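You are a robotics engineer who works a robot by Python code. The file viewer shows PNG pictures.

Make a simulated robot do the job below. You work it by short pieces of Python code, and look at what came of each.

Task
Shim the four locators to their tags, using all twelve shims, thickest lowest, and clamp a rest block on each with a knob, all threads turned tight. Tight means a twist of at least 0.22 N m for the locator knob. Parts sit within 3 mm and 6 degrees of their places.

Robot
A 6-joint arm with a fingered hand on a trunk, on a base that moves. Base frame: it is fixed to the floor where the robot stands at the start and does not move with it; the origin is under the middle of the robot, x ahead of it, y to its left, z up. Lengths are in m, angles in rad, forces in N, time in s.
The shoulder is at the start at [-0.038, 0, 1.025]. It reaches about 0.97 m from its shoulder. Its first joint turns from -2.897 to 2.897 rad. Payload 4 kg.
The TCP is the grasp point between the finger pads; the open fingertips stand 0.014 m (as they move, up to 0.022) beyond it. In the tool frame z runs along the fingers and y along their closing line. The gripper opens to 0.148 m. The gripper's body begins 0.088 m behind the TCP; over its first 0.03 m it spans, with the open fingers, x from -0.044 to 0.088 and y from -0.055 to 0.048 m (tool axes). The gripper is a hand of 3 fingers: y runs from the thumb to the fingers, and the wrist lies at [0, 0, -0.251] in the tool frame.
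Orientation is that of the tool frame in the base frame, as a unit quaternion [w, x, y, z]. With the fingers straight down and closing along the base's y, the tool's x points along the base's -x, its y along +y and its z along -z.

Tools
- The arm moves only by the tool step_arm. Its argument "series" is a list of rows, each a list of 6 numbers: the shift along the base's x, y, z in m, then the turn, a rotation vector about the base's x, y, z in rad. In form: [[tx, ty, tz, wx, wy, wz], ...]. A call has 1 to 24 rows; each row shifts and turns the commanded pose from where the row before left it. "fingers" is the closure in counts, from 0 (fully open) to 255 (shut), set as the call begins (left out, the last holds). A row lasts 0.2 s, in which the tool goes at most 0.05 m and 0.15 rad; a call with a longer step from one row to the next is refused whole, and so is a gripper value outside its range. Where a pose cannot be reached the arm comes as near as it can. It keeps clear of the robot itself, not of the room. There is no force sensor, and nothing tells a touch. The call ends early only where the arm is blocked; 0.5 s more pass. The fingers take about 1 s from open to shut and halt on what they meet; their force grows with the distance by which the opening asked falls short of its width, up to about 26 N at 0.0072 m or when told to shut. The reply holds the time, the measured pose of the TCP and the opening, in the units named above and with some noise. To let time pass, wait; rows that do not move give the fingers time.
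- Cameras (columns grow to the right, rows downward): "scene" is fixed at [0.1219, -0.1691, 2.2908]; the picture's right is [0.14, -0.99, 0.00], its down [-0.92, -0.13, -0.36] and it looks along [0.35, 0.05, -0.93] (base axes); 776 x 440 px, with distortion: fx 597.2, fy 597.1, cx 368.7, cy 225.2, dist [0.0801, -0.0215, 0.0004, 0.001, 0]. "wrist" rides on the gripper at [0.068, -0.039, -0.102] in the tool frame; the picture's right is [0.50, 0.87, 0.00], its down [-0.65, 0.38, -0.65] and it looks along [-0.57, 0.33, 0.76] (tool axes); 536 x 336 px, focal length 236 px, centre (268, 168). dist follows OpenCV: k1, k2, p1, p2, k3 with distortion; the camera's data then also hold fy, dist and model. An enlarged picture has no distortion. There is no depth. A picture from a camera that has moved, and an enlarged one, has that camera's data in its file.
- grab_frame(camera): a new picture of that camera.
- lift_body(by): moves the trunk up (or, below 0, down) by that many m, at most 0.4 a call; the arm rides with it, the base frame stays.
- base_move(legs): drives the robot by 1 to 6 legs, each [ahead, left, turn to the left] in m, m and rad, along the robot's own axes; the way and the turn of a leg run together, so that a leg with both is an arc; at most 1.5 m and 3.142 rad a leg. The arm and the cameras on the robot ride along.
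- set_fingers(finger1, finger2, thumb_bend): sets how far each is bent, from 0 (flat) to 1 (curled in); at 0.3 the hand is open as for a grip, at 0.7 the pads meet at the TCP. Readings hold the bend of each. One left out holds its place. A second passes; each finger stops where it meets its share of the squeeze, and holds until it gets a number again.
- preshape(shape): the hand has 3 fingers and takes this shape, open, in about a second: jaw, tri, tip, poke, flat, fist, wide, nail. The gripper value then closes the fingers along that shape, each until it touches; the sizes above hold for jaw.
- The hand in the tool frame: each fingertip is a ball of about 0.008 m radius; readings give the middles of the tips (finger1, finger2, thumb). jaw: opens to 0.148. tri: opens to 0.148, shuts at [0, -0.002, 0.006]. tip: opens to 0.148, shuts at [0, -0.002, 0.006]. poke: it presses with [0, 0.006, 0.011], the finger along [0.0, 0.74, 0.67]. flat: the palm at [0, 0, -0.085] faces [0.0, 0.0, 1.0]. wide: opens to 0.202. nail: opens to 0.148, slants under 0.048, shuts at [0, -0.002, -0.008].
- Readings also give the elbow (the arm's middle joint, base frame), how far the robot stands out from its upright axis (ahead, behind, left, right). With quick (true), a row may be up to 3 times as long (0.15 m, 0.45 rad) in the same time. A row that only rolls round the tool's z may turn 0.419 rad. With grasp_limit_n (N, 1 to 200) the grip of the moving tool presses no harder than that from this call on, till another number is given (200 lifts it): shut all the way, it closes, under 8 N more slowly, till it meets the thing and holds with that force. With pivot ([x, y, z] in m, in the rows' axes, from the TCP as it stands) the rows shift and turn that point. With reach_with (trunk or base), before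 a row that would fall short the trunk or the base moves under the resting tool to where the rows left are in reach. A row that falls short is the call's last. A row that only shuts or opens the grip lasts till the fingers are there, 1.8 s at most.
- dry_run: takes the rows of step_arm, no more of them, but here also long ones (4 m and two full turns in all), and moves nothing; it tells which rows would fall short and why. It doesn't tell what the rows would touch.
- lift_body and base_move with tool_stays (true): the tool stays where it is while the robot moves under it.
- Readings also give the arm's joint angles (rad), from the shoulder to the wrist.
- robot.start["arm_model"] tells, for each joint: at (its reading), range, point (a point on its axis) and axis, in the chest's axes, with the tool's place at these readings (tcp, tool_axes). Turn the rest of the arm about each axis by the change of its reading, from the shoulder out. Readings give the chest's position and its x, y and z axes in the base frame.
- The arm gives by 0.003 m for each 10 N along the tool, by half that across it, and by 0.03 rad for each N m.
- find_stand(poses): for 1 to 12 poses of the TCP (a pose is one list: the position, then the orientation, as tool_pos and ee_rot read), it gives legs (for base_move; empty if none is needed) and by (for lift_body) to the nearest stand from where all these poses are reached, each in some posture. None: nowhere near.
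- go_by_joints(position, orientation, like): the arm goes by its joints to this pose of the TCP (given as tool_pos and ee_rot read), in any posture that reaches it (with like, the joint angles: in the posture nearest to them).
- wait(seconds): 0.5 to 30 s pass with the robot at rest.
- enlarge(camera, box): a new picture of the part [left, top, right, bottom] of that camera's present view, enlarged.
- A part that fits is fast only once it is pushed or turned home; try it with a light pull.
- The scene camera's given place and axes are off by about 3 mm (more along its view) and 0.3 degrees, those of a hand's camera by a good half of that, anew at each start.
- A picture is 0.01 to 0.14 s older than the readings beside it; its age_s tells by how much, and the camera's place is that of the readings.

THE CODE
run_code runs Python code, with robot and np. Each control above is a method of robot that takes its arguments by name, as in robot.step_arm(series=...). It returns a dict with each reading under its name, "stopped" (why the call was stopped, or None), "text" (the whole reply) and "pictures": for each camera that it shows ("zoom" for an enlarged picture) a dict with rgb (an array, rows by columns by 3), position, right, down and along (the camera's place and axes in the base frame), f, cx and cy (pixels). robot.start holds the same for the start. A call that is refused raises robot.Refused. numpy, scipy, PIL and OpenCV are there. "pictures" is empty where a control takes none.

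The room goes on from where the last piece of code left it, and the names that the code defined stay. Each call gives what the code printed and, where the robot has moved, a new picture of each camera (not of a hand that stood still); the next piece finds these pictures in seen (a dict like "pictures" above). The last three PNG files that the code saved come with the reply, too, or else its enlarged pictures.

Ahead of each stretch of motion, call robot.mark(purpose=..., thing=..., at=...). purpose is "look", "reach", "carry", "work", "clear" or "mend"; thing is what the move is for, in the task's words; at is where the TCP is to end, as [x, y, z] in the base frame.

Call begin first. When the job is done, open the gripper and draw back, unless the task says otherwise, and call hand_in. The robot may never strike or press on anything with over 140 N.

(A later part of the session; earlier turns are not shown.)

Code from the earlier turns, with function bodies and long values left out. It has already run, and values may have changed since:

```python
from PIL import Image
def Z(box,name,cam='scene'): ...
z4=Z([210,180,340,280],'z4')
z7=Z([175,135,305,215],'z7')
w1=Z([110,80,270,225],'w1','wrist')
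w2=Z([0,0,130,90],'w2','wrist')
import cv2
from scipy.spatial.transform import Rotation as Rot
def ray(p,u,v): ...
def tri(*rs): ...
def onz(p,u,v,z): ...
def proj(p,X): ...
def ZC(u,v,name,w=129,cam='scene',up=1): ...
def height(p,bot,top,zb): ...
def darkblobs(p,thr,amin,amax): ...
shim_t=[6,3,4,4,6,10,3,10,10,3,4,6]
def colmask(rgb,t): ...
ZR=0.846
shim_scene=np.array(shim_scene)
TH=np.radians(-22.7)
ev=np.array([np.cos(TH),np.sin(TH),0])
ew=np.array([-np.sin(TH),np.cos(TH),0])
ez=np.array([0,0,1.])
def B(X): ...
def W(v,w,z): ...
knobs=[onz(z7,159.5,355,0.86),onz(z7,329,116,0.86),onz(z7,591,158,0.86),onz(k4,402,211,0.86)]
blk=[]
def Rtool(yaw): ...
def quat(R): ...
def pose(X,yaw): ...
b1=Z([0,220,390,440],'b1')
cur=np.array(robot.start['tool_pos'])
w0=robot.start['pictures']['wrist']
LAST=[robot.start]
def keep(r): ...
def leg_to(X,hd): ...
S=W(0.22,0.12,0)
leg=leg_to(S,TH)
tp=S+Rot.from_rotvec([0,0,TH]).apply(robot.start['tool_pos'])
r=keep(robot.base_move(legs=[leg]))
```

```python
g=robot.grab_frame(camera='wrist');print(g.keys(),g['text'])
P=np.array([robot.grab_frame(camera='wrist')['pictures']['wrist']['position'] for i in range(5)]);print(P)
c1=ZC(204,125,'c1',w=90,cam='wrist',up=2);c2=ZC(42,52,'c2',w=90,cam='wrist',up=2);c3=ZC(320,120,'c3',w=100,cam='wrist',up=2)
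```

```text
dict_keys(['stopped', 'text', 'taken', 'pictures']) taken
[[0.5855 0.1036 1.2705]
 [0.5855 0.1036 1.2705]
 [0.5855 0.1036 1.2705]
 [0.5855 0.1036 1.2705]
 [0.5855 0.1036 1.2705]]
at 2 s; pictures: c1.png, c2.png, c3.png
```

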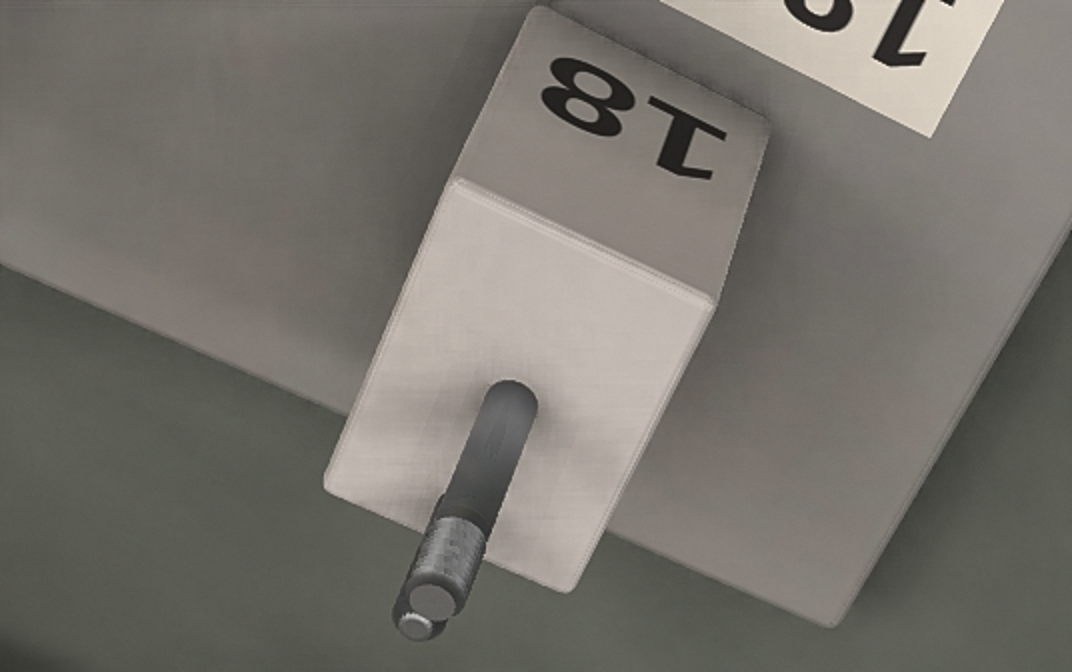

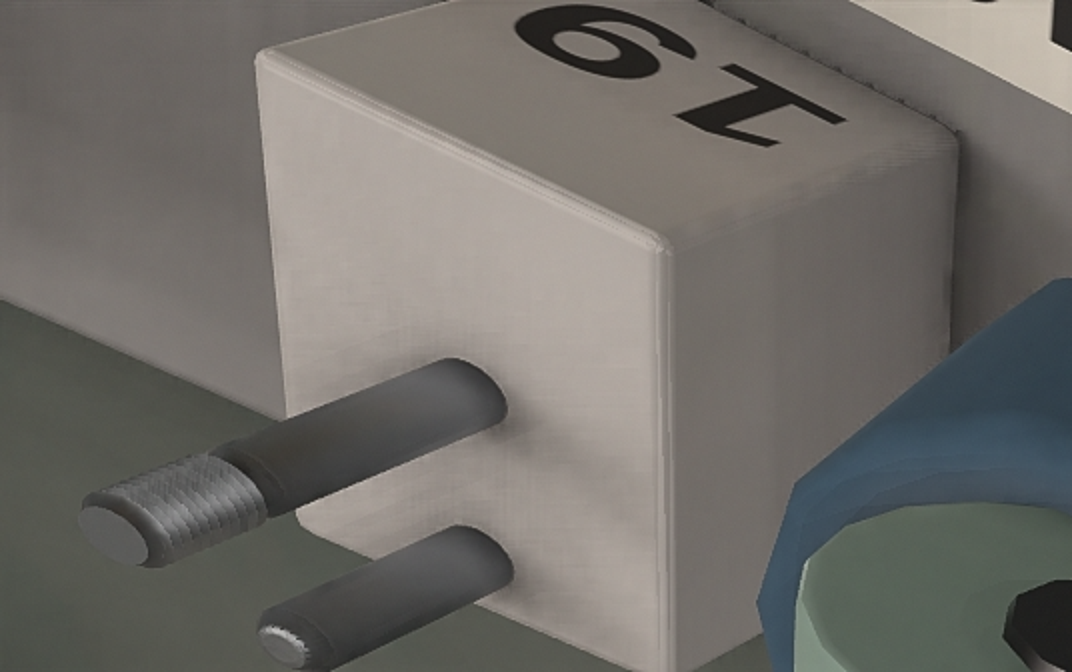

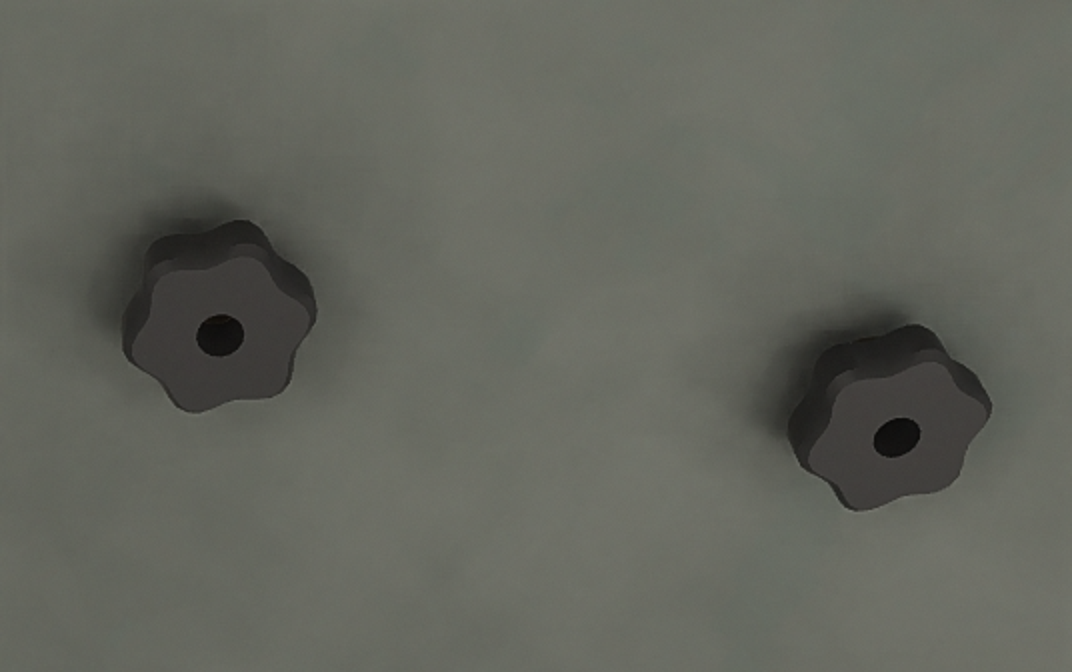

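```python
from scipy.ndimage import map_coordinates, gaussian_filter1d
from scipy.optimize import least_squares
def meta(p): return {k:(np.array(v,float) if isinstance(v,(list,np.ndarray)) else v) for k,v in p.items() if k!='rgb'}
CAL={'wrist':np.zeros(6),'scene':np.zeros(6)}
def corr(p,cam,c=None):
    c=CAL[cam] if c is None else c
    M=np.stack([p['right'],p['down'],p['along']],1); U,_,Vt=np.linalg.svd(M); M=U@Vt
    q=dict(p); q['position']=np.array(p['position'])+M@c[:3]
    M2=M@Rot.from_rotvec(c[3:]).as_matrix(); q['right'],q['down'],q['along']=M2.T
    return q
def full(cam):
    return robot.grab_frame(camera=cam)['pictures'][cam]
def zoomat(X,cam='wrist',w=90,name=None,up=1,base=None):
    b=base if base is not None else full(cam)
    u,v=proj(corr(b,cam),X)
    if cam=='scene':
        x,y=(u-b['cx'])/b['f'],(v-b['cy'])/b['f'];r2=x*x+y*y;k=1+0.0801*r2-0.0215*r2*r2
        u,v=b['cx']+b['f']*x*k,b['cy']+b['f']*y*k
    return ZC(u,v,name,w=w,cam=cam,up=up)
def samp(img,uv):
    return map_coordinates(img,[uv[...,1]-.5,uv[...,0]-.5],order=1,mode='nearest')
def fitcirc(p,C,r,pol,e1=ev,e2=ew,win=0.002,ch=None,it=3,fixr=False):
    # p corrected picture; pol=+1: darker inside
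    img=p['rgb'].astype(float); img=img.max(2) if ch is None else img@np.array(ch)
    C=np.array(C,float); a=np.linspace(0,2*np.pi,72,endpoint=False); rr0=r
    for k in range(it):
        wn=win if k==0 else max(win/2**k,0.0005)
        rs=np.linspace(max(r-wn,0.0003),r+wn,61)
        D=np.cos(a)[:,None]*e1+np.sin(a)[:,None]*e2
        X=C+D[:,None,:]*rs[None,:,None]
        I=samp(img,proj(p,X)); G=pol*gaussian_filter1d(I,max(1.0,0.00012/(rs[1]-rs[0])),axis=1,order=1)
        j=G.argmax(1); s=G.max(1); ok=s>0.15*np.median(s)
        xy=np.stack([np.cos(a)*rs[j],np.sin(a)*rs[j]],1)[ok]
        f=lambda q:(np.hypot(xy[:,0]-q[0],xy[:,1]-q[1])-(rr0 if fixr else q[2]))*1000
        o=least_squares(f,[0,0,r],loss='cauchy',f_scale=0.1,x_scale=1e-3)
        C=C+o.x[0]*e1+o.x[1]*e2; r=rr0 if fixr else o.x[2]
    return C,r,float(np.mean(np.abs(o.fun)<0.2)*ok.mean())
def findspot(p,C,r,pol,span=0.006,e1=ev,e2=ew,ch=None):
    img=p['rgb'].astype(float); img=img.max(2) if ch is None else img@np.array(ch)
    a=np.linspace(0,2*np.pi,32,endpoint=False); D=np.cos(a)[:,None]*e1+np.sin(a)[:,None]*e2
    g=np.arange(-span,span+1e-9,0.0003); Cs=np.array(C)+g[:,None,None]*e1+g[None,:,None]*e2
    o=samp(img,proj(p,Cs[:,:,None,:]+D*(r+0.0006))); i=samp(img,proj(p,Cs[:,:,None,:]+D*(r-0.0006)))
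    d=pol*(o-i); sc=(np.sign(d)*np.sqrt(np.abs(d))).mean(2); k=np.unravel_index(sc.argmax(),sc.shape)
    return Cs[k]
def mosaic(ims,name,cols=4):
    h,w=ims[0].shape[:2]; rows=(len(ims)+cols-1)//cols
    M=np.zeros((rows*h,cols*w,3),np.uint8)
    for i,m in enumerate(ims): M[i//cols*h:(i//cols+1)*h,i%cols*w:(i%cols+1)*w]=m
    Image.fromarray(M).save(name+'.png')
def rect(p,C,half=0.012,n=200,r=None,e1=ev,e2=ew,gain=1.):
    g=np.linspace(half,-half,n); X=np.array(C)+g[:,None,None]*e1+g[None,:,None]*e2; uv=proj(p,X)
    im=np.stack([samp(p['rgb'][...,c].astype(float),uv) for c in range(3)],-1); im=np.ascontiguousarray(np.clip(im*gain,0,255).astype(np.uint8))
    if r: cv2.circle(im,(int((n-1)*8),int((n-1)*8)),int(r/half*(n-1)*8),(255,0,255),1,cv2.LINE_AA,4)
    return im
PTS={}
for i,(s,t) in enumerate(zip(shim_scene,shim_t)):
    c=onz(z4,*proj(z4,[s[0],s[1],ZR+t/2000]),0.848+t/1000)
    for k in (-1,0,1): PTS[f's{i}_{k}']=(c+ev*0.022*k,0.00465,1)
for i,k in enumerate(knobs): PTS[f'k{i}']=(k,0.0042,1)
for i,(c,a) in enumerate(blk):
    a=np.radians(a)
    for k in (-1,0,1): PTS[f'b{i}_{k}']=(W(c[0]+0.022*k*np.cos(a),c[1]+0.022*k*np.sin(a),c[2]),0.00465,1)
for i in range(4): PTS[f'stud{i}']=(W(0.748,0.329-0.1204*i,0.962),0.0028,-1)
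OBS=[]
def observe(names,cam,pid,pic=None,span=0.005,minq=0.7,show='ob',w=None,add=True):
    base=full(cam) if pic is None else None; ims=[];out={}
    for n in names:
        X,r,pol=PTS[n]
        b=corr(base if pic is None else pic,cam); u,v=proj(b,X); H,Wd=b['rgb'].shape[:2]
        if not(5<u<Wd-5 and 5<v<H-5) or (X-b['position'])@b['along']<0: continue
        p=zoomat(X,cam,w=w or (90 if cam=='wrist' else 129),base=base) if pic is None else pic
        q=corr(p,cam)
        C=findspot(q,X,r,pol,span); C,rr,ql=fitcirc(q,C,r,pol,win=0.001)
        good=ql>=minq and abs(rr-r)<0.0006
        im=rect(q,C,0.009,130,rr,gain=1.5); cv2.putText(im,n+(' ok' if good else ' X'),(2,12),0,0.45,(255,255,255),1); ims.append(im)
        print(n,'d',(B(C-X)[:2]*1000).round(2),'r %.2f q %.2f'%(rr*1000,ql),'' if good else 'REJ')
        if good:
            out[n]=C
            if add: OBS.append((cam,pid,meta(p),n,proj(q,C)))
    if show and ims: mosaic(ims,show,8)
    return out
o=observe([n for n in PTS if not n.startswith(('s0_','s1_','s2_'))and n not in('k0','k1','k2')],'scene',0,show='ob1')
o=observe([n for n in PTS if n.startswith(('s0_','s1_','s2_','s3_','k1','k2','b0','stud0','stud2'))],'wrist',1,show='ob2',span=0.007)
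```

```text
s3_-1 d [0.25 0.26] r 4.49 q 1.00 
s3_0 d [0.23 0.25] r 4.52 q 1.00 
s3_1 d [0.19 0.21] r 4.51 q 1.00 
s4_-1 d [0.29 0.32] r 4.54 q 1.00 
s4_0 d [0.33 0.36] r 4.53 q 1.00 
s4_1 d [0.27 0.29] r 4.51 q 1.00 
s5_-1 d [0.8  0.77] r 4.53 q 1.00 
s5_0 d [0.81 0.76] r 4.54 q 1.00 
s5_1 d [0.95 0.7 ] r 4.52 q 1.00 
s6_-1 d [0.26 0.01] r 4.49 q 1.00 
s6_0 d [0.31 0.01] r 4.49 q 1.00 
s6_1 d [0.11 0.02] r 4.50 q 1.00 
s7_-1 d [0.66 0.31] r 4.50 q 1.00 
s7_0 d [0.67 0.28] r 4.51 q 1.00 
s7_1 d [0.66 0.25] r 4.52 q 1.00 
s8_-1 d [0.65 0.06] r 4.50 q 1.00 
s8_0 d [0.66 0.01] r 4.50 q 1.00 
s8_1 d [0.63 0.02] r 4.51 q 0.99 
s9_-1 d [ 0.04 -0.13] r 4.50 q 1.00 
s9_0 d [ 0.05 -0.13] r 4.50 q 1.00 
s9_1 d [ 0.2 -0.1] r 4.50 q 1.00 
s10_-1 d [ 0.12 -0.01] r 4.53 q 1.00 
s10_0 d [ 0.23 -0.07] r 4.52 q 1.00 
s10_1 d [0.25 0.01] r 4.51 q 1.00 
s11_-1 d [ 0.22 -0.08] r 4.52 q 1.00 
s11_0 d [ 0.33 -0.13] r 4.54 q 1.00 
s11_1 d [ 0.34 -0.13] r 4.53 q 1.00 
k3 d [-0.03 -0.03] r 4.31 q 1.00 
b0_-1 d [-0.12 -0.29] r 4.42 q 1.00 
b0_0 d [-0.06 -0.26] r 4.42 q 1.00 
b0_1 d [-0.12 -0.33] r 4.39 q 1.00 
b1_-1 d [0.33 0.  ] r 4.46 q 0.99 
b1_0 d [0.41 0.23] r 4.47 q 1.00 
b1_1 d [0.47 0.25] r 4.45 q 1.00 
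b2_-1 d [ 0.2  -0.21] r 4.45 q 1.00 
b2_0 d [ 0.31 -0.23] r 4.46 q 1.00 
b2_1 d [ 0.33 -0.28] r 4.45 q 1.00 
b3_-1 d [0.16 0.04] r 4.46 q 1.00 
b3_0 d [0.11 0.01] r 4.47 q 1.00 
b3_1 d [0.13 0.03] r 4.47 q 1.00 
stud0 d [-0.33 -0.05] r 2.88 q 0.71 
stud1 d [-0.28 -0.09] r 2.88 q 0.75 
stud2 d [-0.26 -0.09] r 2.89 q 0.82 
stud3 d [-0.09 -0.15] r 2.93 q 0.92 
s0_-1 d [2.67 5.71] r 4.54 q 1.00 
s0_0 d [2.66 5.74] r 4.55 q 1.00 
s0_1 d [2.7  5.72] r 4.54 q 1.00 
s1_-1 d [2.44 5.14] r 4.55 q 1.00 
s1_0 d [2.46 5.11] r 4.54 q 1.00 
s1_1 d [2.45 5.13] r 4.54 q 1.00 
s2_1 d [2.5  5.15] r 4.53 q 1.00 
k1 d [2.87 5.59] r 4.31 q 1.00 
k2 d [2.89 5.24] r 4.32 q 1.00 
b0_-1 d [2.61 5.2 ] r 4.41 q 0.99 
b0_0 d [2.58 5.14] r 4.41 q 1.00 
b0_1 d [2.57 5.14] r 4.41 q 1.00 
stud0 d [4.27 3.27] r 3.02 q 0.90 
stud2 d [ 4.19 -0.14] r 3.01 q 0.88
at 2 s; pictures: ob1.png, ob2.png
```

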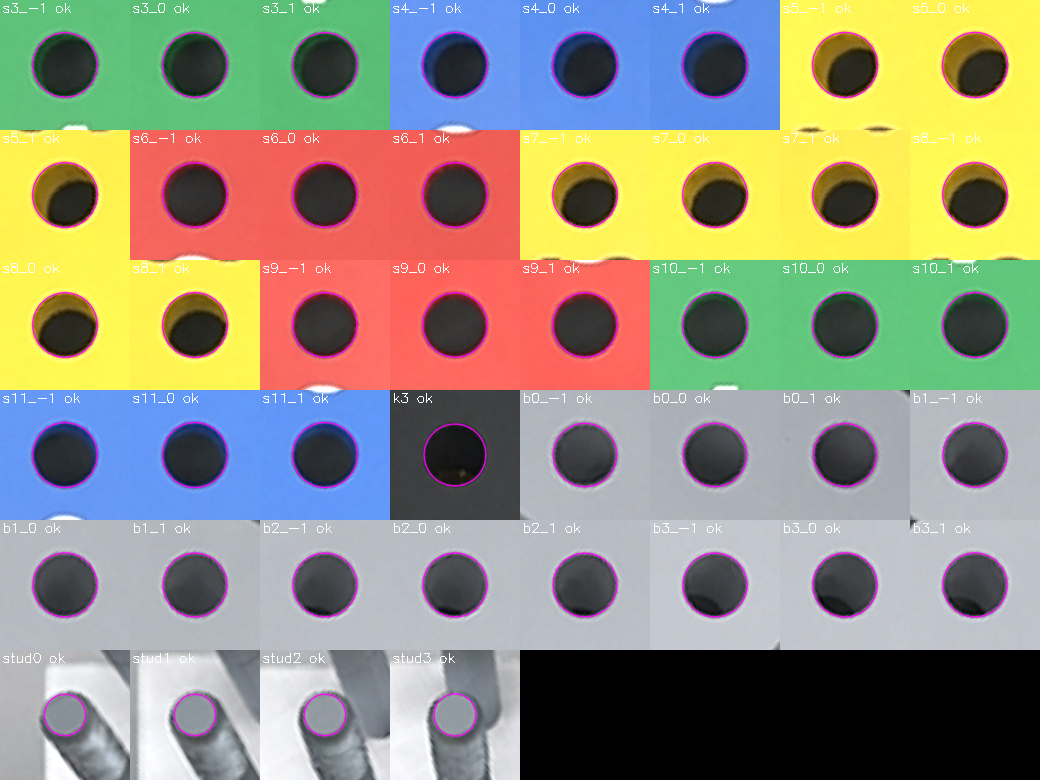

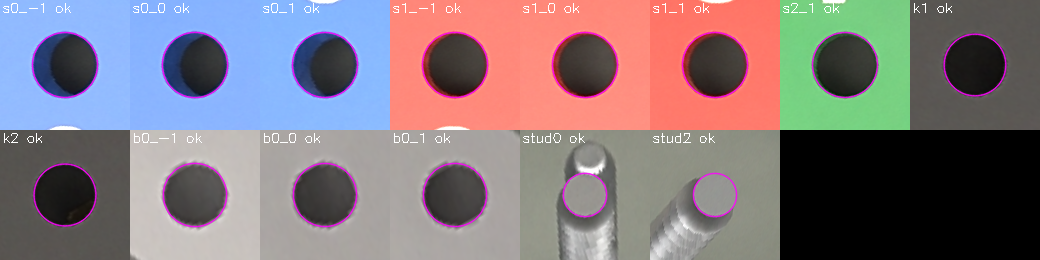

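```python
o=observe([n for n in PTS if n.startswith(('s0_','s1_','s2_'))],'scene',0,pic=z4,show=None)
o=observe(['k0','k1','k2'],'scene',0,pic=z7,show=None)
o=observe([n for n in PTS if n.startswith(('s0_','s1_','s2_','s3_','k0','k1','k2'))],'wrist',0,pic=w1,show='ob1',span=0.009,minq=0.5)
o=observe([n for n in PTS if n.startswith(('s5_','s6_'))],'wrist',0,pic=w2,show='ob2',span=0.009)
# parameters
PAR={}
for i in range(12): c=B(PTS[f's{i}_0'][0]); PAR[f's{i}']=np.array([c[0],c[1],0.])
for i,(c,a) in enumerate(blk): PAR[f'b{i}']=np.array([c[0],c[1],np.radians(a)])
for i in range(4): PAR[f'k{i}']=B(knobs[i])[:2]; PAR[f'stud{i}']=B(PTS[f'stud{i}'][0])
PAR['z']=np.array([0.848,0.859,0.86]); PAR['wrist']=np.zeros(6); PAR['scene']=np.zeros(6)
EXTRA={}
def pt(n,P):
    if n in P and len(P[n])==3 and '_' not in n: return W(*P[n])
    if n[0]=='k': return W(*P[n],P['z'][2])
    a,k=n.split('_');k=int(k);v,w,y=P[a]
    z=P['z'][0]+shim_t[int(a[1:])]/1000 if a[0]=='s' else P['z'][1]
    return W(v+0.022*k*np.cos(y),w+0.022*k*np.sin(y),z)
def BA(verbose=True):
    pids=sorted({o[1] for o in OBS if o[0]=='wrist'})
    for p in pids: PAR.setdefault(f'p{p}',np.zeros(6))
    keys=list(PAR); idx=np.cumsum([0]+[len(PAR[k]) for k in keys]); x0=np.concatenate([PAR[k] for k in keys])
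    pre=[]
    for cam,pid,m,n,uv in OBS:
        M=np.stack([m['right'],m['down'],m['along']],1); U,_,Vt=np.linalg.svd(M); M=U@Vt
        pre.append((M,m['position'],np.array([(uv[0]-m['cx'])/m['f'],(uv[1]-m['cy'])/m['f'],1.])))
    Ms=np.array([p[0] for p in pre]);Os=np.array([p[1] for p in pre]);Ds=np.array([p[2] for p in pre]);Ds/=np.linalg.norm(Ds,axis=1)[:,None]
    names=sorted({o[3] for o in OBS}); ni=np.array([names.index(o[3]) for o in OBS]); isw=np.array([o[0]=='wrist' for o in OBS])
    pi=np.array([pids.index(o[1]) if o[0]=='wrist' else 0 for o in OBS])
    def res(x,split=False):
        P={k:x[idx[i]:idx[i+1]] for i,k in enumerate(keys)}
        X=np.array([pt(n,P) for n in names])[ni]
        c=np.where(isw[:,None],P['wrist'],P['scene']); e=np.array([P[f'p{p}'] for p in pids])[pi]*isw[:,None]
        o=Os+np.einsum('nij,nj->ni',Ms,c[:,:3])+e[:,:3]
        d=np.einsum('nij,nj->ni',Ms,Rot.from_rotvec(c[:,3:]).apply(Ds)); d=d+np.cross(e[:,3:],d); d/=np.linalg.norm(d,axis=1)[:,None]
        q=X-o; r=q-d*(q*d).sum(1)[:,None]
        if split: return r
        pr=[(r/np.where(isw,0.00008,0.00012)[:,None]).ravel(),P['wrist']/np.array([.0015]*3+[.003]*3),P['scene']/np.array([.003,.003,.006]+[.005]*3),(x-x0)/0.05]
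        for p in pids: pr.append(P[f'p{p}']/np.array([.00015]*3+[.0003]*3))
        return np.concatenate(pr)
    o=least_squares(res,x0,x_scale=1e-3,loss='soft_l1',f_scale=2,max_nfev=25)
    cov=np.linalg.inv(o.jac.T@o.jac); sd=np.sqrt(np.diag(cov))
    for i,k in enumerate(keys): PAR[k]=o.x[idx[i]:idx[i+1]].copy()
    SD={k:sd[idx[i]:idx[i+1]] for i,k in enumerate(keys)}
    CAL['wrist']=PAR['wrist'];CAL['scene']=PAR['scene']
    for n in PTS: PTS[n]=(pt(n,PAR),)+PTS[n][1:]
    r=np.linalg.norm(res(o.x,True),axis=1)*1000
    print('rms wrist %.3f scene %.3f max %.2f'%(np.sqrt((r[isw]**2).mean()),np.sqrt((r[~isw]**2).mean()),r.max()),OBS[r.argmax()][3],OBS[r.argmax()][:2])
    if verbose:
        for k in keys:
            if verbose is True or k.startswith(verbose): print(k,(PAR[k]*1000).round(2),(SD[k]*1000).round(2))
BA()
```

```text
s0_-1 d [0.24 0.75] r 4.53 q 0.97 
s0_0 d [0.3  0.78] r 4.48 q 0.97 
s0_1 d [0.35 0.76] r 4.49 q 1.00 
s1_-1 d [-0.02  0.22] r 4.49 q 0.94 
s1_0 d [0.01 0.14] r 4.48 q 1.00 
s1_1 d [-0.02  0.18] r 4.48 q 1.00 
s2_-1 d [0.02 0.29] r 4.52 q 1.00 
s2_0 d [0.08 0.23] r 4.51 q 0.97 
s2_1 d [0.1  0.27] r 4.50 q 0.99 
k0 d [ 0.13 -0.19] r 4.28 q 1.00 
k1 d [0.37 0.01] r 4.29 q 0.96 
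k2 d [0.22 0.23] r 4.31 q 0.99 
s0_-1 d [1.45 4.01] r 4.37 q 0.96 
s0_0 d [1.32 4.1 ] r 4.35 q 0.90 
s0_1 d [1.39 4.06] r 4.35 q 0.86 
s1_-1 d [1.2  3.54] r 4.27 q 0.96 
s1_0 d [1.33 3.51] r 4.33 q 0.90 
s1_1 d [1.29 3.46] r 4.32 q 0.96 
s2_-1 d [1.34 3.56] r 4.29 q 0.99 
s2_0 d [1.49 3.45] r 4.39 q 0.93 
s2_1 d [1.4  3.56] r 4.35 q 0.90 
s3_-1 d [1.49 3.49] r 4.41 q 0.92 
s3_0 d [1.63 3.45] r 4.37 q 0.93 
s3_1 d [1.64 3.49] r 4.34 q 0.88 
k0 d [2.31 3.62] r 4.20 q 0.94 
k1 d [2.62 3.81] r 3.97 q 0.82 
k2 d [2.99 3.72] r 4.17 q 0.89 
s5_-1 d [2.39 3.8 ] r 4.48 q 1.00 
s5_0 d [2.41 3.83] r 4.50 q 0.97 
s5_1 d [2.34 3.83] r 4.48 q 0.94 
s6_-1 d [1.79 3.1 ] r 4.48 q 0.99 
s6_0 d [1.82 3.13] r 4.46 q 1.00 
s6_1 d [1.84 3.12] r 4.48 q 0.94 
rms wrist 0.045 scene 0.050 max 0.13 s6_1 ('scene', 0)
s0 [518.98 490.02   2.8 ] [1.67 1.05 2.49]
s1 [519.09 428.03   1.06] [1.57 1.01 2.47]
s2 [519.19 366.01   2.49] [1.47 0.98 2.67]
s3 [519.32 304.     1.62] [1.37 0.95 2.81]
s4 [519.44 242.04   1.81] [1.28 0.92 4.33]
s5 [519.53 180.07   1.65] [1.19 0.9  2.84]
s6 [519.65 118.1    2.25] [1.1  0.88 2.87]
s7 [519.67  56.14   1.14] [1.02 0.86 4.26]
s8 [519.82  -5.84   1.38] [0.94 0.84 4.26]
s9 [519.86 -67.85   2.59] [0.87 0.83 4.28]
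s10 [ 520.05 -129.8     2.31] [0.82 0.83 4.3 ]
s11 [ 520.14 -191.73    0.9 ] [0.77 0.82 4.28]
b0 [ 951.3   472.06 -621.45] [1.69 1.49 3.21]
b1 [ 897.48 -186.19 -575.24] [0.86 1.26 4.34]
b2 [ 786.81 -228.29 1388.16] [0.79 1.11 4.62]
b3 [ 657.77 -319.33  854.08] [0.73 0.95 4.5 ]
k0 [488.43 587.96] [1.83 1.11]
stud0 [748.87 329.32 967.75] [1.41 1.17 1.6 ]
k1 [632.21 593.35] [1.84 1.2 ]
stud1 [750.83 210.31 963.63] [19.37 10.93 44.83]
k2 [678.22 471.95] [1.64 1.16]
stud2 [749.3   89.49 967.48] [1.06 1.09 1.56]
k3 [ 968.24 -115.55] [0.93 1.37]
stud3 [751.36 -30.27 963.56] [19.81  2.99 45.85]
z [848.39 859.27 862.26] [1.55 1.63 1.58]
wrist [-3.41 -0.67 -0.47 -1.31  1.34 -1.12] [1.18 1.27 1.35 0.71 1.3  1.37]
scene [ 2.74  0.5   2.11  3.12 -1.65 -1.79] [1.56 1.62 1.58 1.01 1.26 1.68]
p0 [ 0.07  0.03 -0.01  0.13 -0.16 -0.02] [0.15 0.15 0.15 0.3  0.3  0.26]
p1 [-0.08 -0.03  0.01 -0.06  0.19  0.04] [0.16 0.15 0.15 0.29 0.31 0.26]
at 2 s; pictures: ob1.png, ob2.png
```

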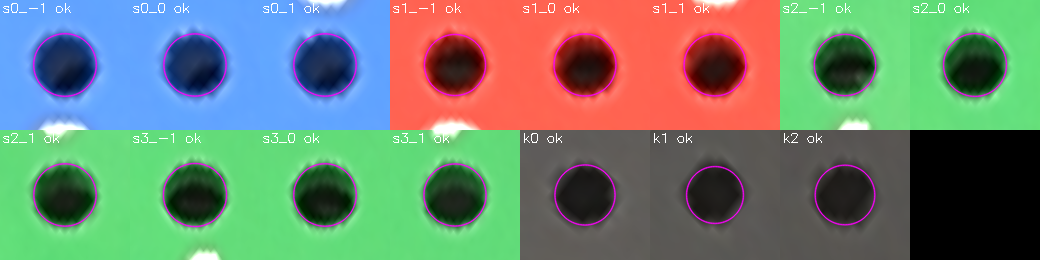

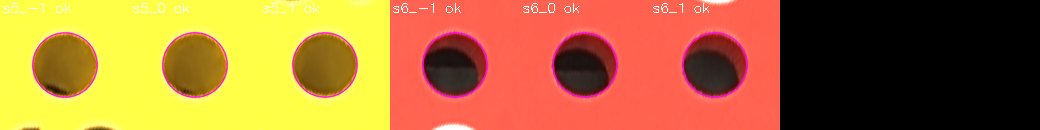

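```python
def curR(r=None):
    q=(r or LAST[0])['ee_rot'];return Rot.from_quat([q[1],q[2],q[3],q[0]])
CMD={'p':np.array(LAST[0]['tool_pos']),'R':curR()}
def path_rows(pts,Rs=None,vmax=0.045,wmax=0.14,blend=0.03,vend=None,acc=0.02):
    P=[CMD['p']]+[np.array(p,float) for p in pts]
    # polyline with rounded corners
    dense=[P[0]]
    for i in range(1,len(P)-1):
        a,b,c=P[i-1],P[i],P[i+1]; la,lc=np.linalg.norm(b-a),np.linalg.norm(c-b)
        bl=blend[i-1] if isinstance(blend,(list,tuple)) else blend
        s=b+(a-b)/max(la,1e-9)*min(bl,la*(0.5 if i>1 else 0.9)); e=b+(c-b)/max(lc,1e-9)*min(bl,lc*(0.5 if i<len(P)-2 else 0.9))
        for t in np.linspace(0,1,12): dense.append((1-t)**2*s+2*t*(1-t)*b+t*t*e)
    dense.append(P[-1]); dense=np.array(dense); S=np.concatenate([[0],np.cumsum(np.linalg.norm(np.diff(dense,axis=0),axis=1))]); L=S[-1]
    Rend=Rs if Rs is not None else CMD['R']; rv=(Rend*CMD['R'].inv()).as_rotvec()
    for n in range(1,200):
        k=np.arange(n); v=np.minimum(np.minimum(acc*(k+1),vmax),(vend or acc)+acc*(n-1-k))
        if v.sum()>=L-1e-9 and np.linalg.norm(rv)*v.max()/v.sum()<=wmax: break
    f=np.concatenate([[0],np.cumsum(v)/v.sum()])
    Q=np.stack([np.interp(f*L,S,dense[:,j]) for j in range(3)],1)
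    return [[*map(float,Q[i+1]-Q[i]),*map(float,rv*(f[i+1]-f[i]))] for i in range(n)]
def run(rows,fingers=None,quiet=False,**kw):
    if fingers is not None: kw['fingers']=int(fingers)
    for i in range(0,len(rows),24):
        part=rows[i:i+24]
        r=keep(robot.step_arm(series=part,**kw))
        for q in part: CMD['p']=CMD['p']+np.array(q[:3]); CMD['R']=Rot.from_rotvec(q[3:])*CMD['R']
        if r['stopped']:
            print('STOPPED',r['text']); CMD['p']=np.array(r['tool_pos']);CMD['R']=curR(); raise RuntimeError('stopped')
    if not quiet: status()
    return r
def status():
    r=LAST[0]; e=B(np.array(r['tool_pos'])-CMD['p'])*1000
    er=(toolpose()[1]*CMD['R'].inv()).as_rotvec()
    print('t %.1f'%r['time_s'],'tcp',(B(r['tool_pos'])*1000).round(1),'err',e.round(1),'rot err',(B(er)*1000).round(1),'w',r['gripper_width'],'tips',(np.array(r['fingertips'])*1000).round(1).tolist(),'q7',r['joint angles'][6])
RCT=np.array([[0.5,0.8660254,0],[-0.6553,0.3783,-0.6538],[-0.5662,0.3269,0.7567]]).T
def toolpose(p=None):
    p=p or full('wrist'); M=np.stack([p['right'],p['down'],p['along']],1)
    return np.array(LAST[0]['tool_pos']),Rot.from_matrix(M@RCT.T)
def go(pts,R=None,fingers=None,purpose=None,thing=None,limit=None,quiet=False,**kw):
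    if purpose: robot.mark(purpose=purpose,thing=thing,at=[round(float(a),4) for a in pts[-1]])
    k={} if limit is None else {'grasp_limit_n':limit}
    return run(path_rows(pts,R,**kw),fingers,quiet,**k)
print(toolpose(w0)[1].as_quat(),toolpose()[1].as_quat(),toolpose(w0)[1].inv().apply(w0['position']-np.array(robot.start['tool_pos'])),toolpose()[1].inv().apply(full('wrist')['position']-np.array(LAST[0]['tool_pos'])))
TH2=TH+0.0017
R0=Rtool(TH2)
r=go([W(0.5185,0.19,0.915)],R0,145,'reach','10 mm shim')
print(r['text'])
```

```text
[-0.0005  1.     -0.0003  0.0001] [ 0.1957  0.9807 -0.0002  0.0007] [ 0.0679 -0.0398 -0.1017] [ 0.0683 -0.0387 -0.1015]
t 4.4 tcp [517.2 189.4 916.1] err [-1.3 -0.6  1.1] rot err [ 0.8  0.6 -0.1] w 0.0631 tips [[33.9, 19.0, 4.8], [-34.1, 18.5, 5.3], [0.1, -38.9, 6.2]] q7 -1.312
time_s: 4.4
tool_pos: [0.5502, -0.0248, 0.9161]
ee_rot: [0.001, 0.196, 0.981, 0.001]
gripper_width: 0.0631
shape: jaw
bend: [0.54, 0.54, 0.53]
fingertips: [[0.0339, 0.019, 0.0048], [-0.0341, 0.0185, 0.0053], [0.0001, -0.0389, 0.0062]]
joint angles: [-0.22, -0.066, 0.0, 2.271, -0.058, 0.754, -1.312]
elbow: [0.2835, 0.0135, 1.3945]
joints allow a turn about the tool's z of: [4.189, -1.571]
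trunk travel left (down, up): [-0.175, 0.142]
robot x, y, heading: [0.2453, 0.0266, -0.395]
stands out: [0.37, 0.313, 0.358, 0.26]
chest position: [0.184, 0.0532, 1.0306]
chest axes: [[0.9069, -0.3774, -0.1875], [0.3842, 0.9232, 0.0], [0.1731, -0.072, 0.9823]]
at 4 s; pictures: scene, wrist
```

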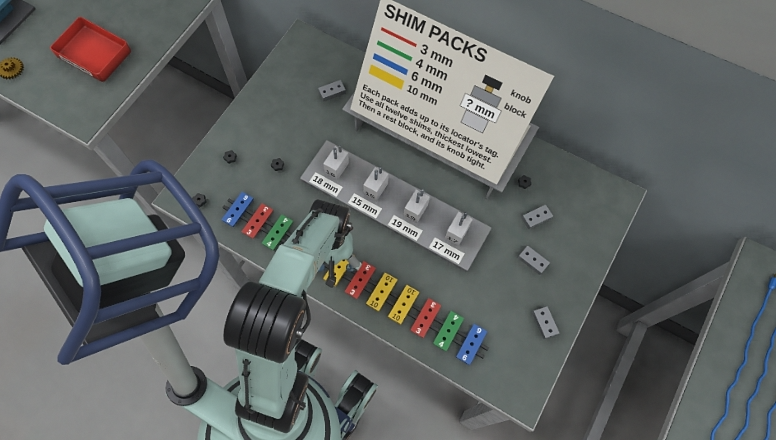

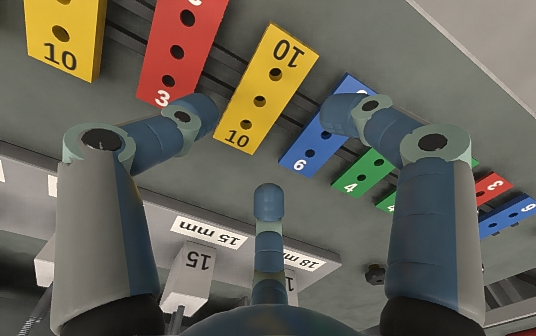

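```python
pc=full('wrist'); print(pc['position'],r['pictures']['wrist']['position'],seen['wrist']['position'],toolpose()[1].inv().apply(pc['position']-np.array(LAST[0]['tool_pos'])))
o=observe(['s4_1','s5_-1','s5_0','s5_1','s6_-1','s6_0','s6_1','s7_1','s3_1','s0_0','s0_1','s0_-1','s1_-1','k2'],'wrist',2,show=None)
t1=ZC(200,112,'t1',w=90,cam='wrist',up=2);t2=ZC(268,200,'t2',w=90,cam='wrist',up=2);t3=ZC(340,112,'t3',w=90,cam='wrist',up=2)
```

```text
Traceback (most recent call last):
  File "code19", line 2, in <module>
    pc=full('wrist'); print(pc['position'],r['pictures']['wrist']['position'],seen['wrist']['position'],toolpose()[1].inv().apply(pc['position']-np.array(LAST[0]['tool_pos'])))
                                           ~~~~~~~~~~~~~^^^^^^^^^
KeyError: 'wrist'
at 4 s; pictures: none, as the robot has not moved
```

```python
pc=full('wrist'); print(pc['position'],seen['wrist']['position'],toolpose()[1].inv().apply(pc['position']-np.array(LAST[0]['tool_pos'])))
o=observe(['s4_1','s5_-1','s5_0','s5_1','s6_-1','s6_0','s6_1','s7_1','s3_1','s0_0','s0_1','s0_-1','s1_-1','k2'],'wrist',2,show=None)
t1=ZC(200,112,'t1',w=90,cam='wrist',up=2);t2=ZC(268,200,'t2',w=90,cam='wrist',up=2);t3=ZC(340,112,'t3',w=90,cam='wrist',up=2)
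```

```text
[ 0.4725 -0.0344  1.0179] [ 0.4725 -0.0344  1.0179] [ 0.0681 -0.0386 -0.1018]
s4_1 d [-1.78 -0.2 ] r 4.52 q 1.00 
s5_-1 d [-1.68 -0.12] r 4.52 q 1.00 
s5_0 d [-1.73 -0.13] r 4.52 q 1.00 
s5_1 d [-1.78 -0.12] r 4.51 q 1.00 
s6_-1 d [-2.13  0.27] r 4.12 q 0.85 
s6_0 d [-1.74 -0.04] r 4.51 q 0.94 
s6_1 d [-1.79 -0.07] r 4.51 q 0.96 
s7_1 d [-1.76  0.06] r 4.52 q 1.00 
s3_1 d [-1.76 -0.3 ] r 4.52 q 1.00 
s0_0 d [-1.64 -0.78] r 4.49 q 1.00 
s0_1 d [-1.1   2.78] r 4.67 q 0.49 REJ
s0_-1 d [-1.59 -0.73] r 4.49 q 1.00 
s1_-1 d [-1.63 -0.63] r 4.49 q 0.82 
k2 d [-1.77 -0.41] r 4.31 q 0.96
at 4 s; pictures: t1.png, t2.png, t3.png
```

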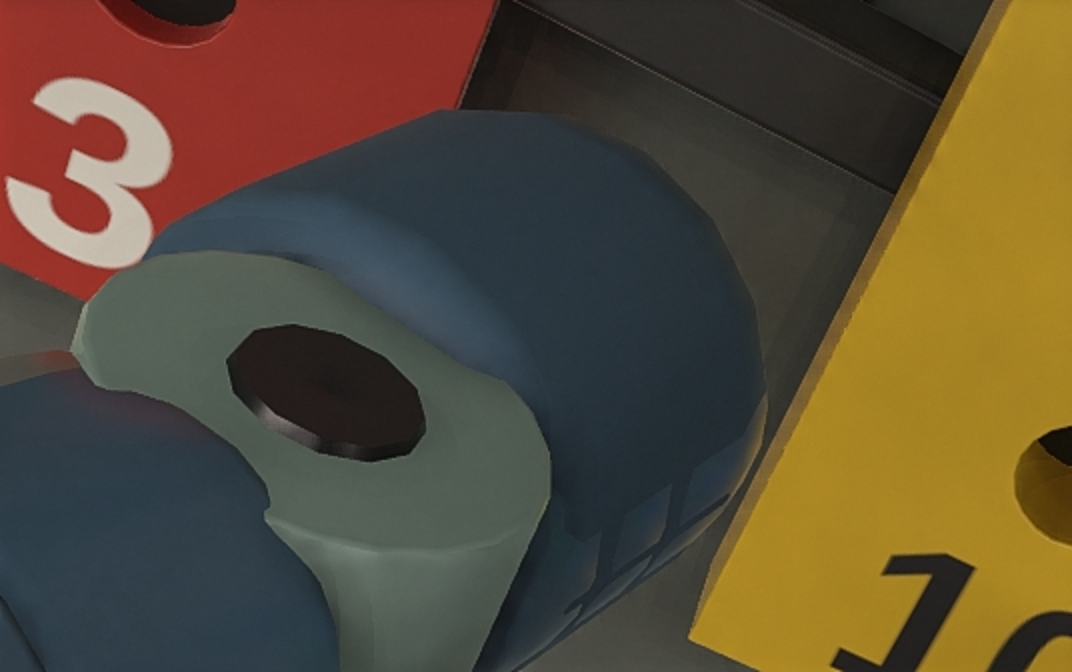

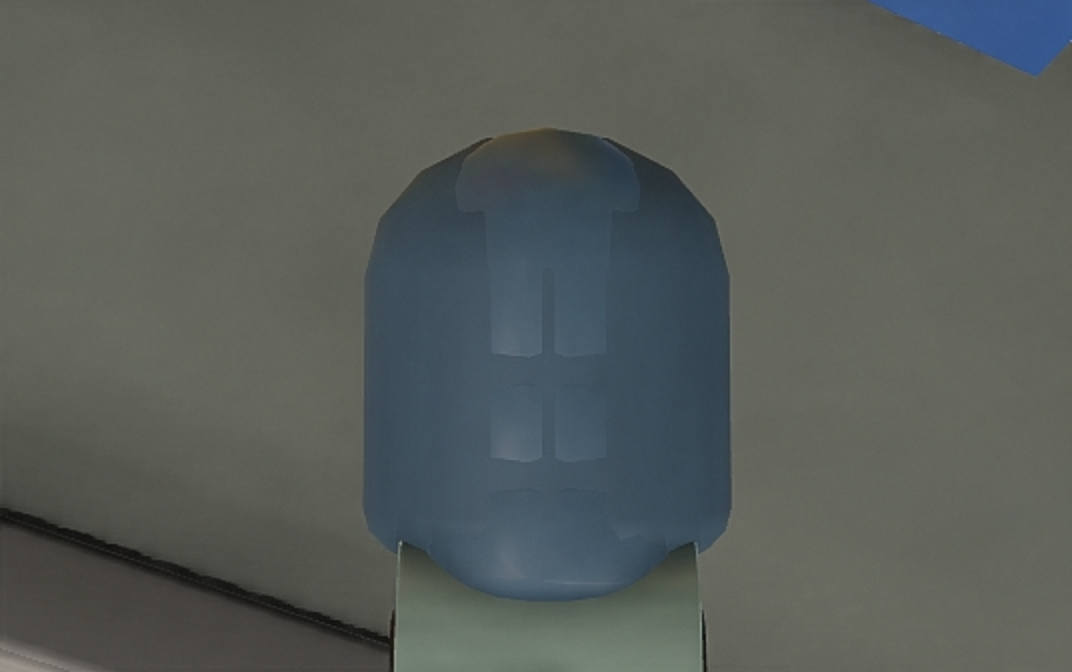

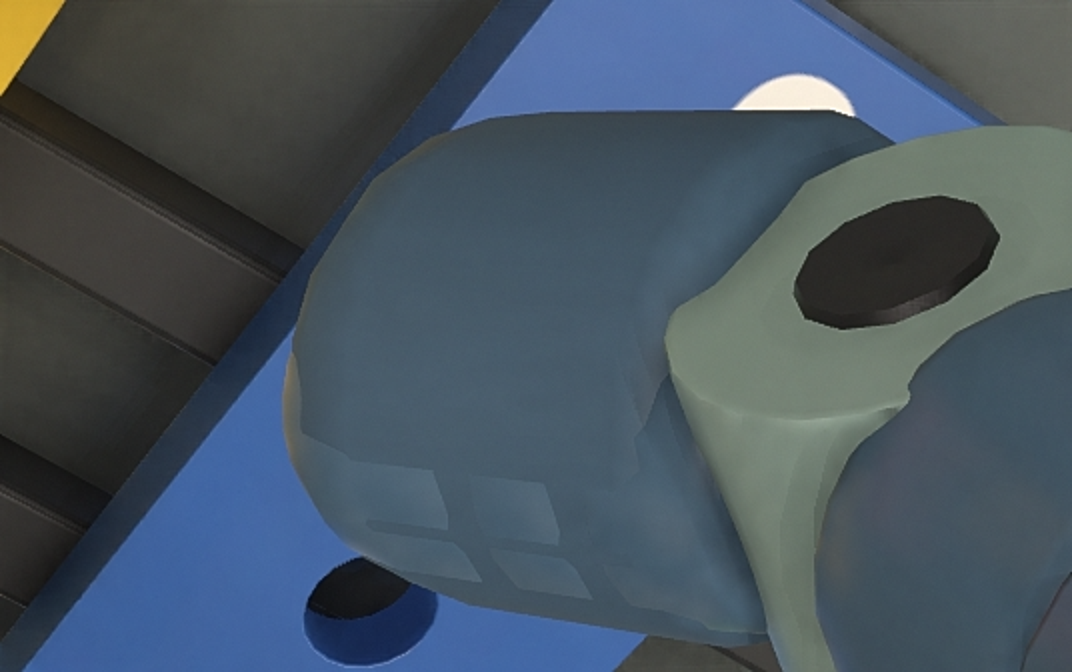

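```python
OBS[:]=[o for o in OBS if not(o[1]==2 and o[3] in('s6_-1',))]
TC=np.array([0.0681,-0.0391,-0.1017])
def camtool(p,c=None):
    q=dict(p);q['position']=TC;q['right'],q['down'],q['along']=RCT.T
    return corr(q,'wrist',c)
def drawball(p,X,rs,im,col):
    d=X-p['position'];L=np.linalg.norm(d);d/=L;a=np.cross(d,[0.3,0.2,1]);a/=np.linalg.norm(a);b=np.cross(d,a)
    for r_ in rs:
        t=np.linspace(0,2*np.pi,90);uv=proj(p,X+r_*(np.cos(t)[:,None]*a+np.sin(t)[:,None]*b))-.5
        cv2.polylines(im,[(uv*16).astype(np.int32)],True,col,1,cv2.LINE_AA,4)
tips2=np.array(LAST[0]['fingertips'])
def showtips(c):
    ims=[]
    for p,k in((t1,2),(t2,1),(t3,0)):
        im=np.clip(p['rgb']*1.6,0,255).astype(np.uint8);drawball(camtool(p,c),tips2[k],(0.008,),im,(255,0,255));ims.append(im)
    return ims
BA(('wrist','scene','z','s5','stud','p'))
mosaic(showtips(np.zeros(6))+showtips(CAL['wrist']),'tp',3)
```

```text
rms wrist 0.042 scene 0.050 max 0.12 s2_0 ('wrist', 0)
s5 [520.91 181.28  -1.9 ] [1.14 0.91 2.24]
stud0 [751.   329.76 967.43] [1.36 1.16 1.78]
stud1 [752.12 210.45 964.22] [19.37 10.87 44.83]
stud2 [750.68  89.79 967.02] [1.06 1.14 1.74]
stud3 [751.91 -30.05 963.81] [19.78  2.96 45.85]
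z [848.14 858.49 862.03] [1.72 1.82 1.74]
wrist [-3.56  1.74  1.43 -0.68 -0.47  1.91] [1.12 1.28 1.41 0.64 1.11 1.07]
scene [ 1.56 -1.94  2.25  2.42 -0.8   1.75] [1.49 1.53 1.69 0.9  1.1  1.36]
p0 [ 0.04  0.09  0.05  0.29 -0.4  -0.13] [0.15 0.16 0.14 0.3  0.34 0.24]
p1 [-0.41 -0.03 -0.07 -0.04  0.61  0.03] [0.25 0.14 0.14 0.28 0.43 0.24]
p2 [ 0.25 -0.05  0.02 -0.06 -0.03  0.08] [0.2  0.14 0.13 0.26 0.28 0.23]
at 4 s; pictures: tp.png
```

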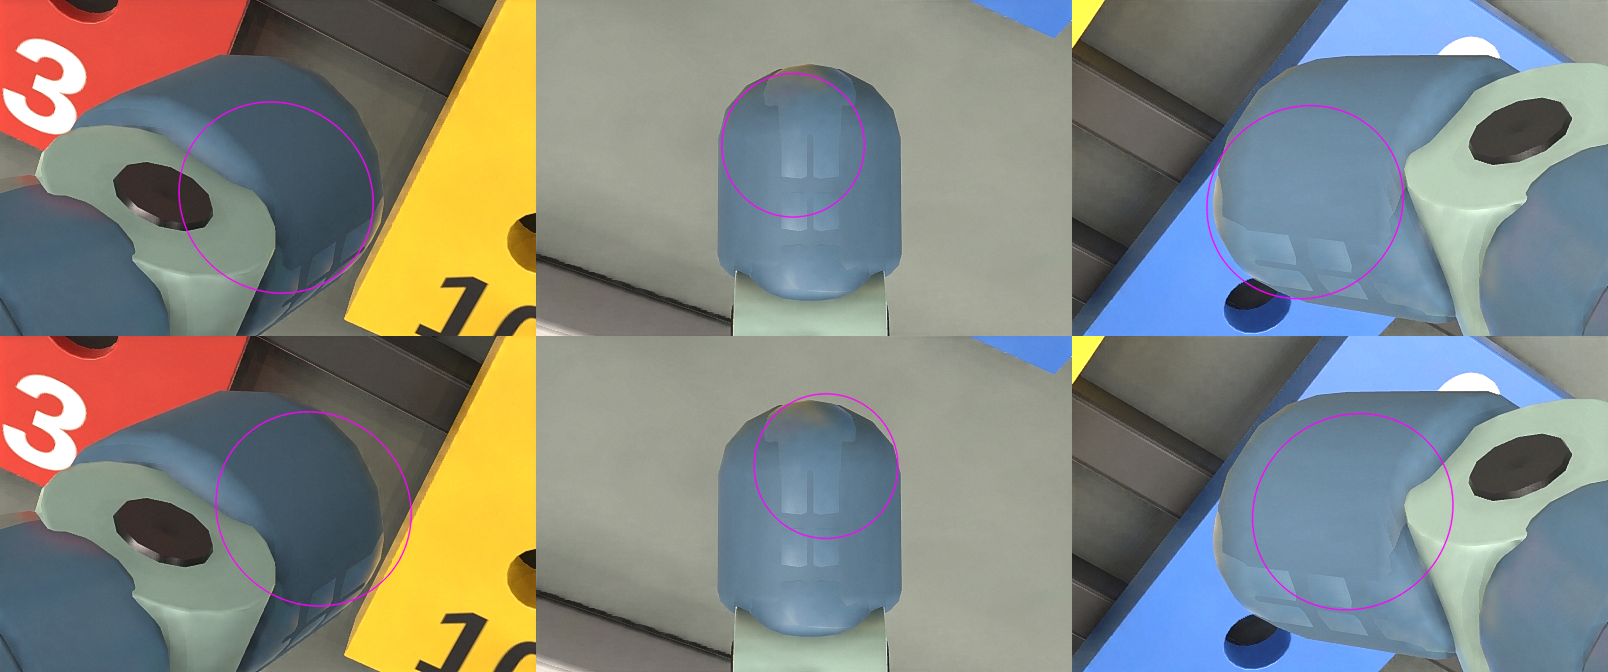

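```python
import inspect
def priors(P,pids):
    c=P['wrist']; e=c[:3]+np.cross(c[3:],[0,0,0.14])
    pr=[(e-np.array([-0.0007,0.0005,-0.0003]))/np.array([0.0002,0.0005,0.0008])]
    for p in pids:
        s=np.array([.0004]*3+[.0004]*3)
        if p in LOOSE: s=np.array([.002,.002,.0004,.0004,.0004,.002])
        pr.append(P[f'p{p}']/s)
    return pr
LOOSE={0}
def BA(verbose=True):
    pids=sorted({o[1] for o in OBS if o[0]=='wrist'})
    for p in pids: PAR.setdefault(f'p{p}',np.zeros(6))
    keys=list(PAR); idx=np.cumsum([0]+[len(PAR[k]) for k in keys]); x0=np.concatenate([PAR[k] for k in keys])
    pre=[]
    for cam,pid,m,n,uv in OBS:
        M=np.stack([m['right'],m['down'],m['along']],1); U,_,Vt=np.linalg.svd(M); M=U@Vt
        pre.append((M,m['position'],np.array([(uv[0]-m['cx'])/m['f'],(uv[1]-m['cy'])/m['f'],1.])))
    Ms=np.array([p[0] for p in pre]);Os=np.array([p[1] for p in pre]);Ds=np.array([p[2] for p in pre]);Ds/=np.linalg.norm(Ds,axis=1)[:,None]
    names=sorted({o[3] for o in OBS}); ni=np.array([names.index(o[3]) for o in OBS]); isw=np.array([o[0]=='wrist' for o in OBS])
    pi=np.array([pids.index(o[1]) if o[0]=='wrist' else 0 for o in OBS])
    def res(x,split=False):
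        P={k:x[idx[i]:idx[i+1]] for i,k in enumerate(keys)}
        X=np.array([pt(n,P) for n in names])[ni]
        c=np.where(isw[:,None],P['wrist'],P['scene']); e=np.array([P[f'p{p}'] for p in pids])[pi]*isw[:,None]
        o=Os+np.einsum('nij,nj->ni',Ms,c[:,:3])+e[:,:3]
        d=np.einsum('nij,nj->ni',Ms,Rot.from_rotvec(c[:,3:]).apply(Ds)); d=d+np.cross(e[:,3:],d); d/=np.linalg.norm(d,axis=1)[:,None]
        q=X-o; r=q-d*(q*d).sum(1)[:,None]
        if split: return r
        pr=[(r/np.where(isw,0.00008,0.00012)[:,None]).ravel(),P['wrist']/np.array([.0015]*3+[.003]*3),P['scene']/np.array([.003,.003,.006]+[.005]*3),(x-x0)/0.05]
        S=np.array([P[f'stud{i}'] for i in range(4)])
        pr.append(((S[:-2]-2*S[1:-1]+S[2:])/np.array([.0002,.0002,.002])).ravel())
        return np.concatenate(pr+priors(P,pids))
    o=least_squares(res,x0,x_scale=1e-3,loss='soft_l1',f_scale=2,max_nfev=25)
    cov=np.linalg.inv(o.jac.T@o.jac); sd=np.sqrt(np.diag(cov))
    for i,k in enumerate(keys): PAR[k]=o.x[idx[i]:idx[i+1]].copy()
    SD={k:sd[idx[i]:idx[i+1]] for i,k in enumerate(keys)}
    CAL['wrist']=PAR['wrist'];CAL['scene']=PAR['scene']
    for n in PTS: PTS[n]=(pt(n,PAR),)+PTS[n][1:]
    r=np.linalg.norm(res(o.x,True),axis=1)*1000
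    print('rms wrist %.3f scene %.3f max %.2f'%(np.sqrt((r[isw]**2).mean()),np.sqrt((r[~isw]**2).mean()),r.max()),OBS[r.argmax()][3],OBS[r.argmax()][:2])
    if verbose:
        for k in keys:
            if verbose is True or k.startswith(verbose): print(k,(PAR[k]*1000).round(2),(SD[k]*1000).round(2))
BA(('wrist','scene','z','s0','s5','s11','stud','p'))
def gridrect(p,C,half,n,name,step=0.005,gain=1.5):
    im=rect(p,C,half,n,gain=gain)
    k=int(half/step)
    for i in range(-k,k+1):
        x=int(round((n-1)/2-i*step/half*(n-1)/2))
        cv2.line(im,(x,0),(x,6 if i else 20),(255,255,0),1);cv2.line(im,(0,x),(6 if i else 20,x),(255,255,0),1)
    if name: Image.fromarray(im).save(name+'.png')
    return im
c5=PAR['s5'];Cr=W(c5[0],c5[1]-0.031,PAR['z'][0])
p=zoomat(Cr,w=170); gridrect(corr(p,'wrist'),Cr,0.03,600,'rail',gain=2.5)
p=zoomat(W(c5[0],0.51,0.848),'scene',w=100); Cr=W(PAR['s0'][0],PAR['s0'][1]+0.031,PAR['z'][0]); gridrect(corr(p,'scene'),Cr,0.03,600,'rail2',gain=2);
```

```text
rms wrist 0.041 scene 0.050 max 0.12 s2_0 ('wrist', 0)
s0 [518.25 492.86  -1.05] [0.78 0.51 2.63]
s5 [517.72 182.8   -1.77] [0.64 0.46 2.56]
s11 [ 517.05 -189.07   -2.23] [1.07 0.55 4.32]
stud0 [747.78 331.29 967.73] [0.71 0.6  0.85]
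stud1 [747.62 211.3  967.49] [0.66 0.61 0.87]
stud2 [747.45  91.33 967.34] [0.72 0.62 0.79]
stud3 [747.29 -28.64 967.44] [0.9  0.65 1.08]
z [848.59 859.13 862.48] [0.71 0.94 0.74]
wrist [-0.65  0.38 -0.22 -0.65 -0.32  1.72] [0.27 0.48 0.7  0.76 1.37 1.5 ]
scene [-0.62 -0.27  1.6   2.39 -1.33  1.66] [1.75 1.47 1.05 0.99 1.17 1.84]
p0 [ 1.    1.35  0.09  0.12 -0.35 -0.4 ] [0.56 0.65 0.31 0.36 0.39 0.45]
p1 [-0.46 -0.01 -0.15  0.02  0.3  -0.09] [0.38 0.32 0.29 0.37 0.41 0.32]
p2 [ 0.4  -0.06  0.06  0.02  0.05  0.09] [0.38 0.31 0.29 0.35 0.36 0.32]
at 4 s; pictures: rail.png, rail2.png
```

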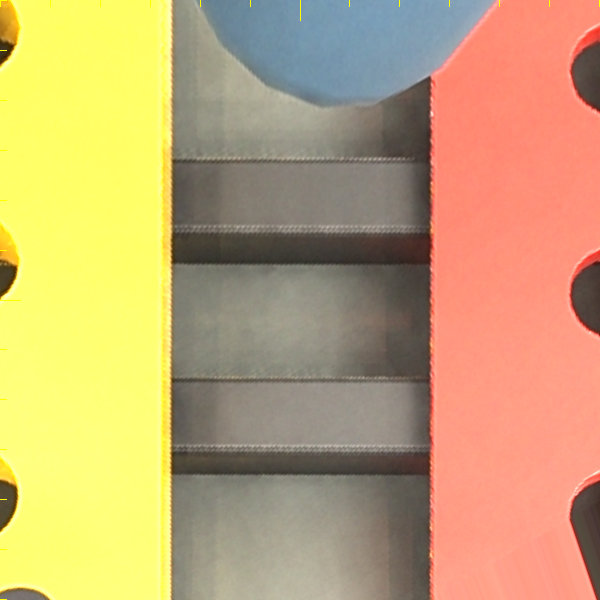

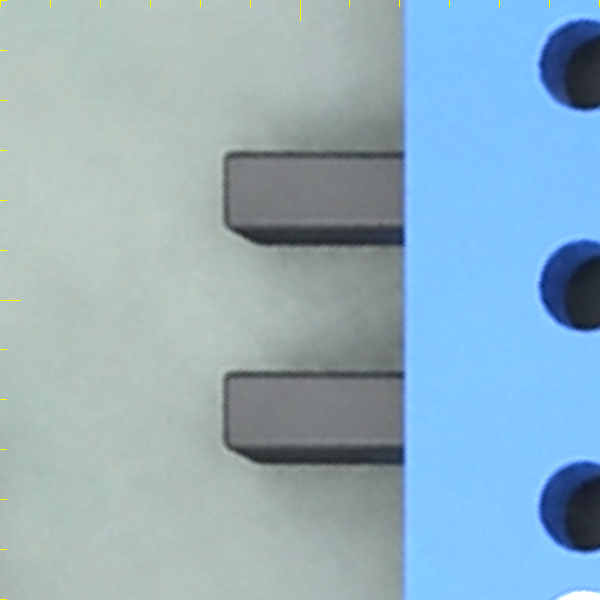

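```python
def tcpnow():
    p=full('wrist'); _,R=toolpose(p)
    a=p['position']-R.apply(TC); b=np.array(LAST[0]['tool_pos'])
    return a,b,R
a,b,R=tcpnow(); BIAS=0.7*a+0.3*b-CMD['p']; print(B(a),B(b),B(BIAS))
TH2=TH-0.0018; R0=Rtool(TH2)
T=W(PAR['s5'][0],PAR['s5'][1]+0.0092,PAR['z'][0]+0.0065+0.0057)
r=go([T-BIAS+ez*0.025,T-BIAS],R0,None,'reach','10 mm shim',vend=0.008,acc=0.015,blend=0.01)
a,b,R=tcpnow();print(B(a-T),B(b-T))
```

```text
[0.5172 0.1899 0.9162] [0.5172 0.1894 0.9161] [-0.0013 -0.0002  0.0012]
t 5.5 tcp [518.8 193.3 859.5] err [-0.3  1.  -0.1] rot err [-0.8  0.9  2.8] w 0.0639 tips [[34.1, 19.4, 5.9], [-34.4, 20.0, 5.3], [0.1, -38.9, 6.2]] q7 -1.29
[ 0.0009 -0.0003 -0.0002] [ 0.0011  0.0013 -0.0013]
at 6 s; pictures: scene, wrist
```

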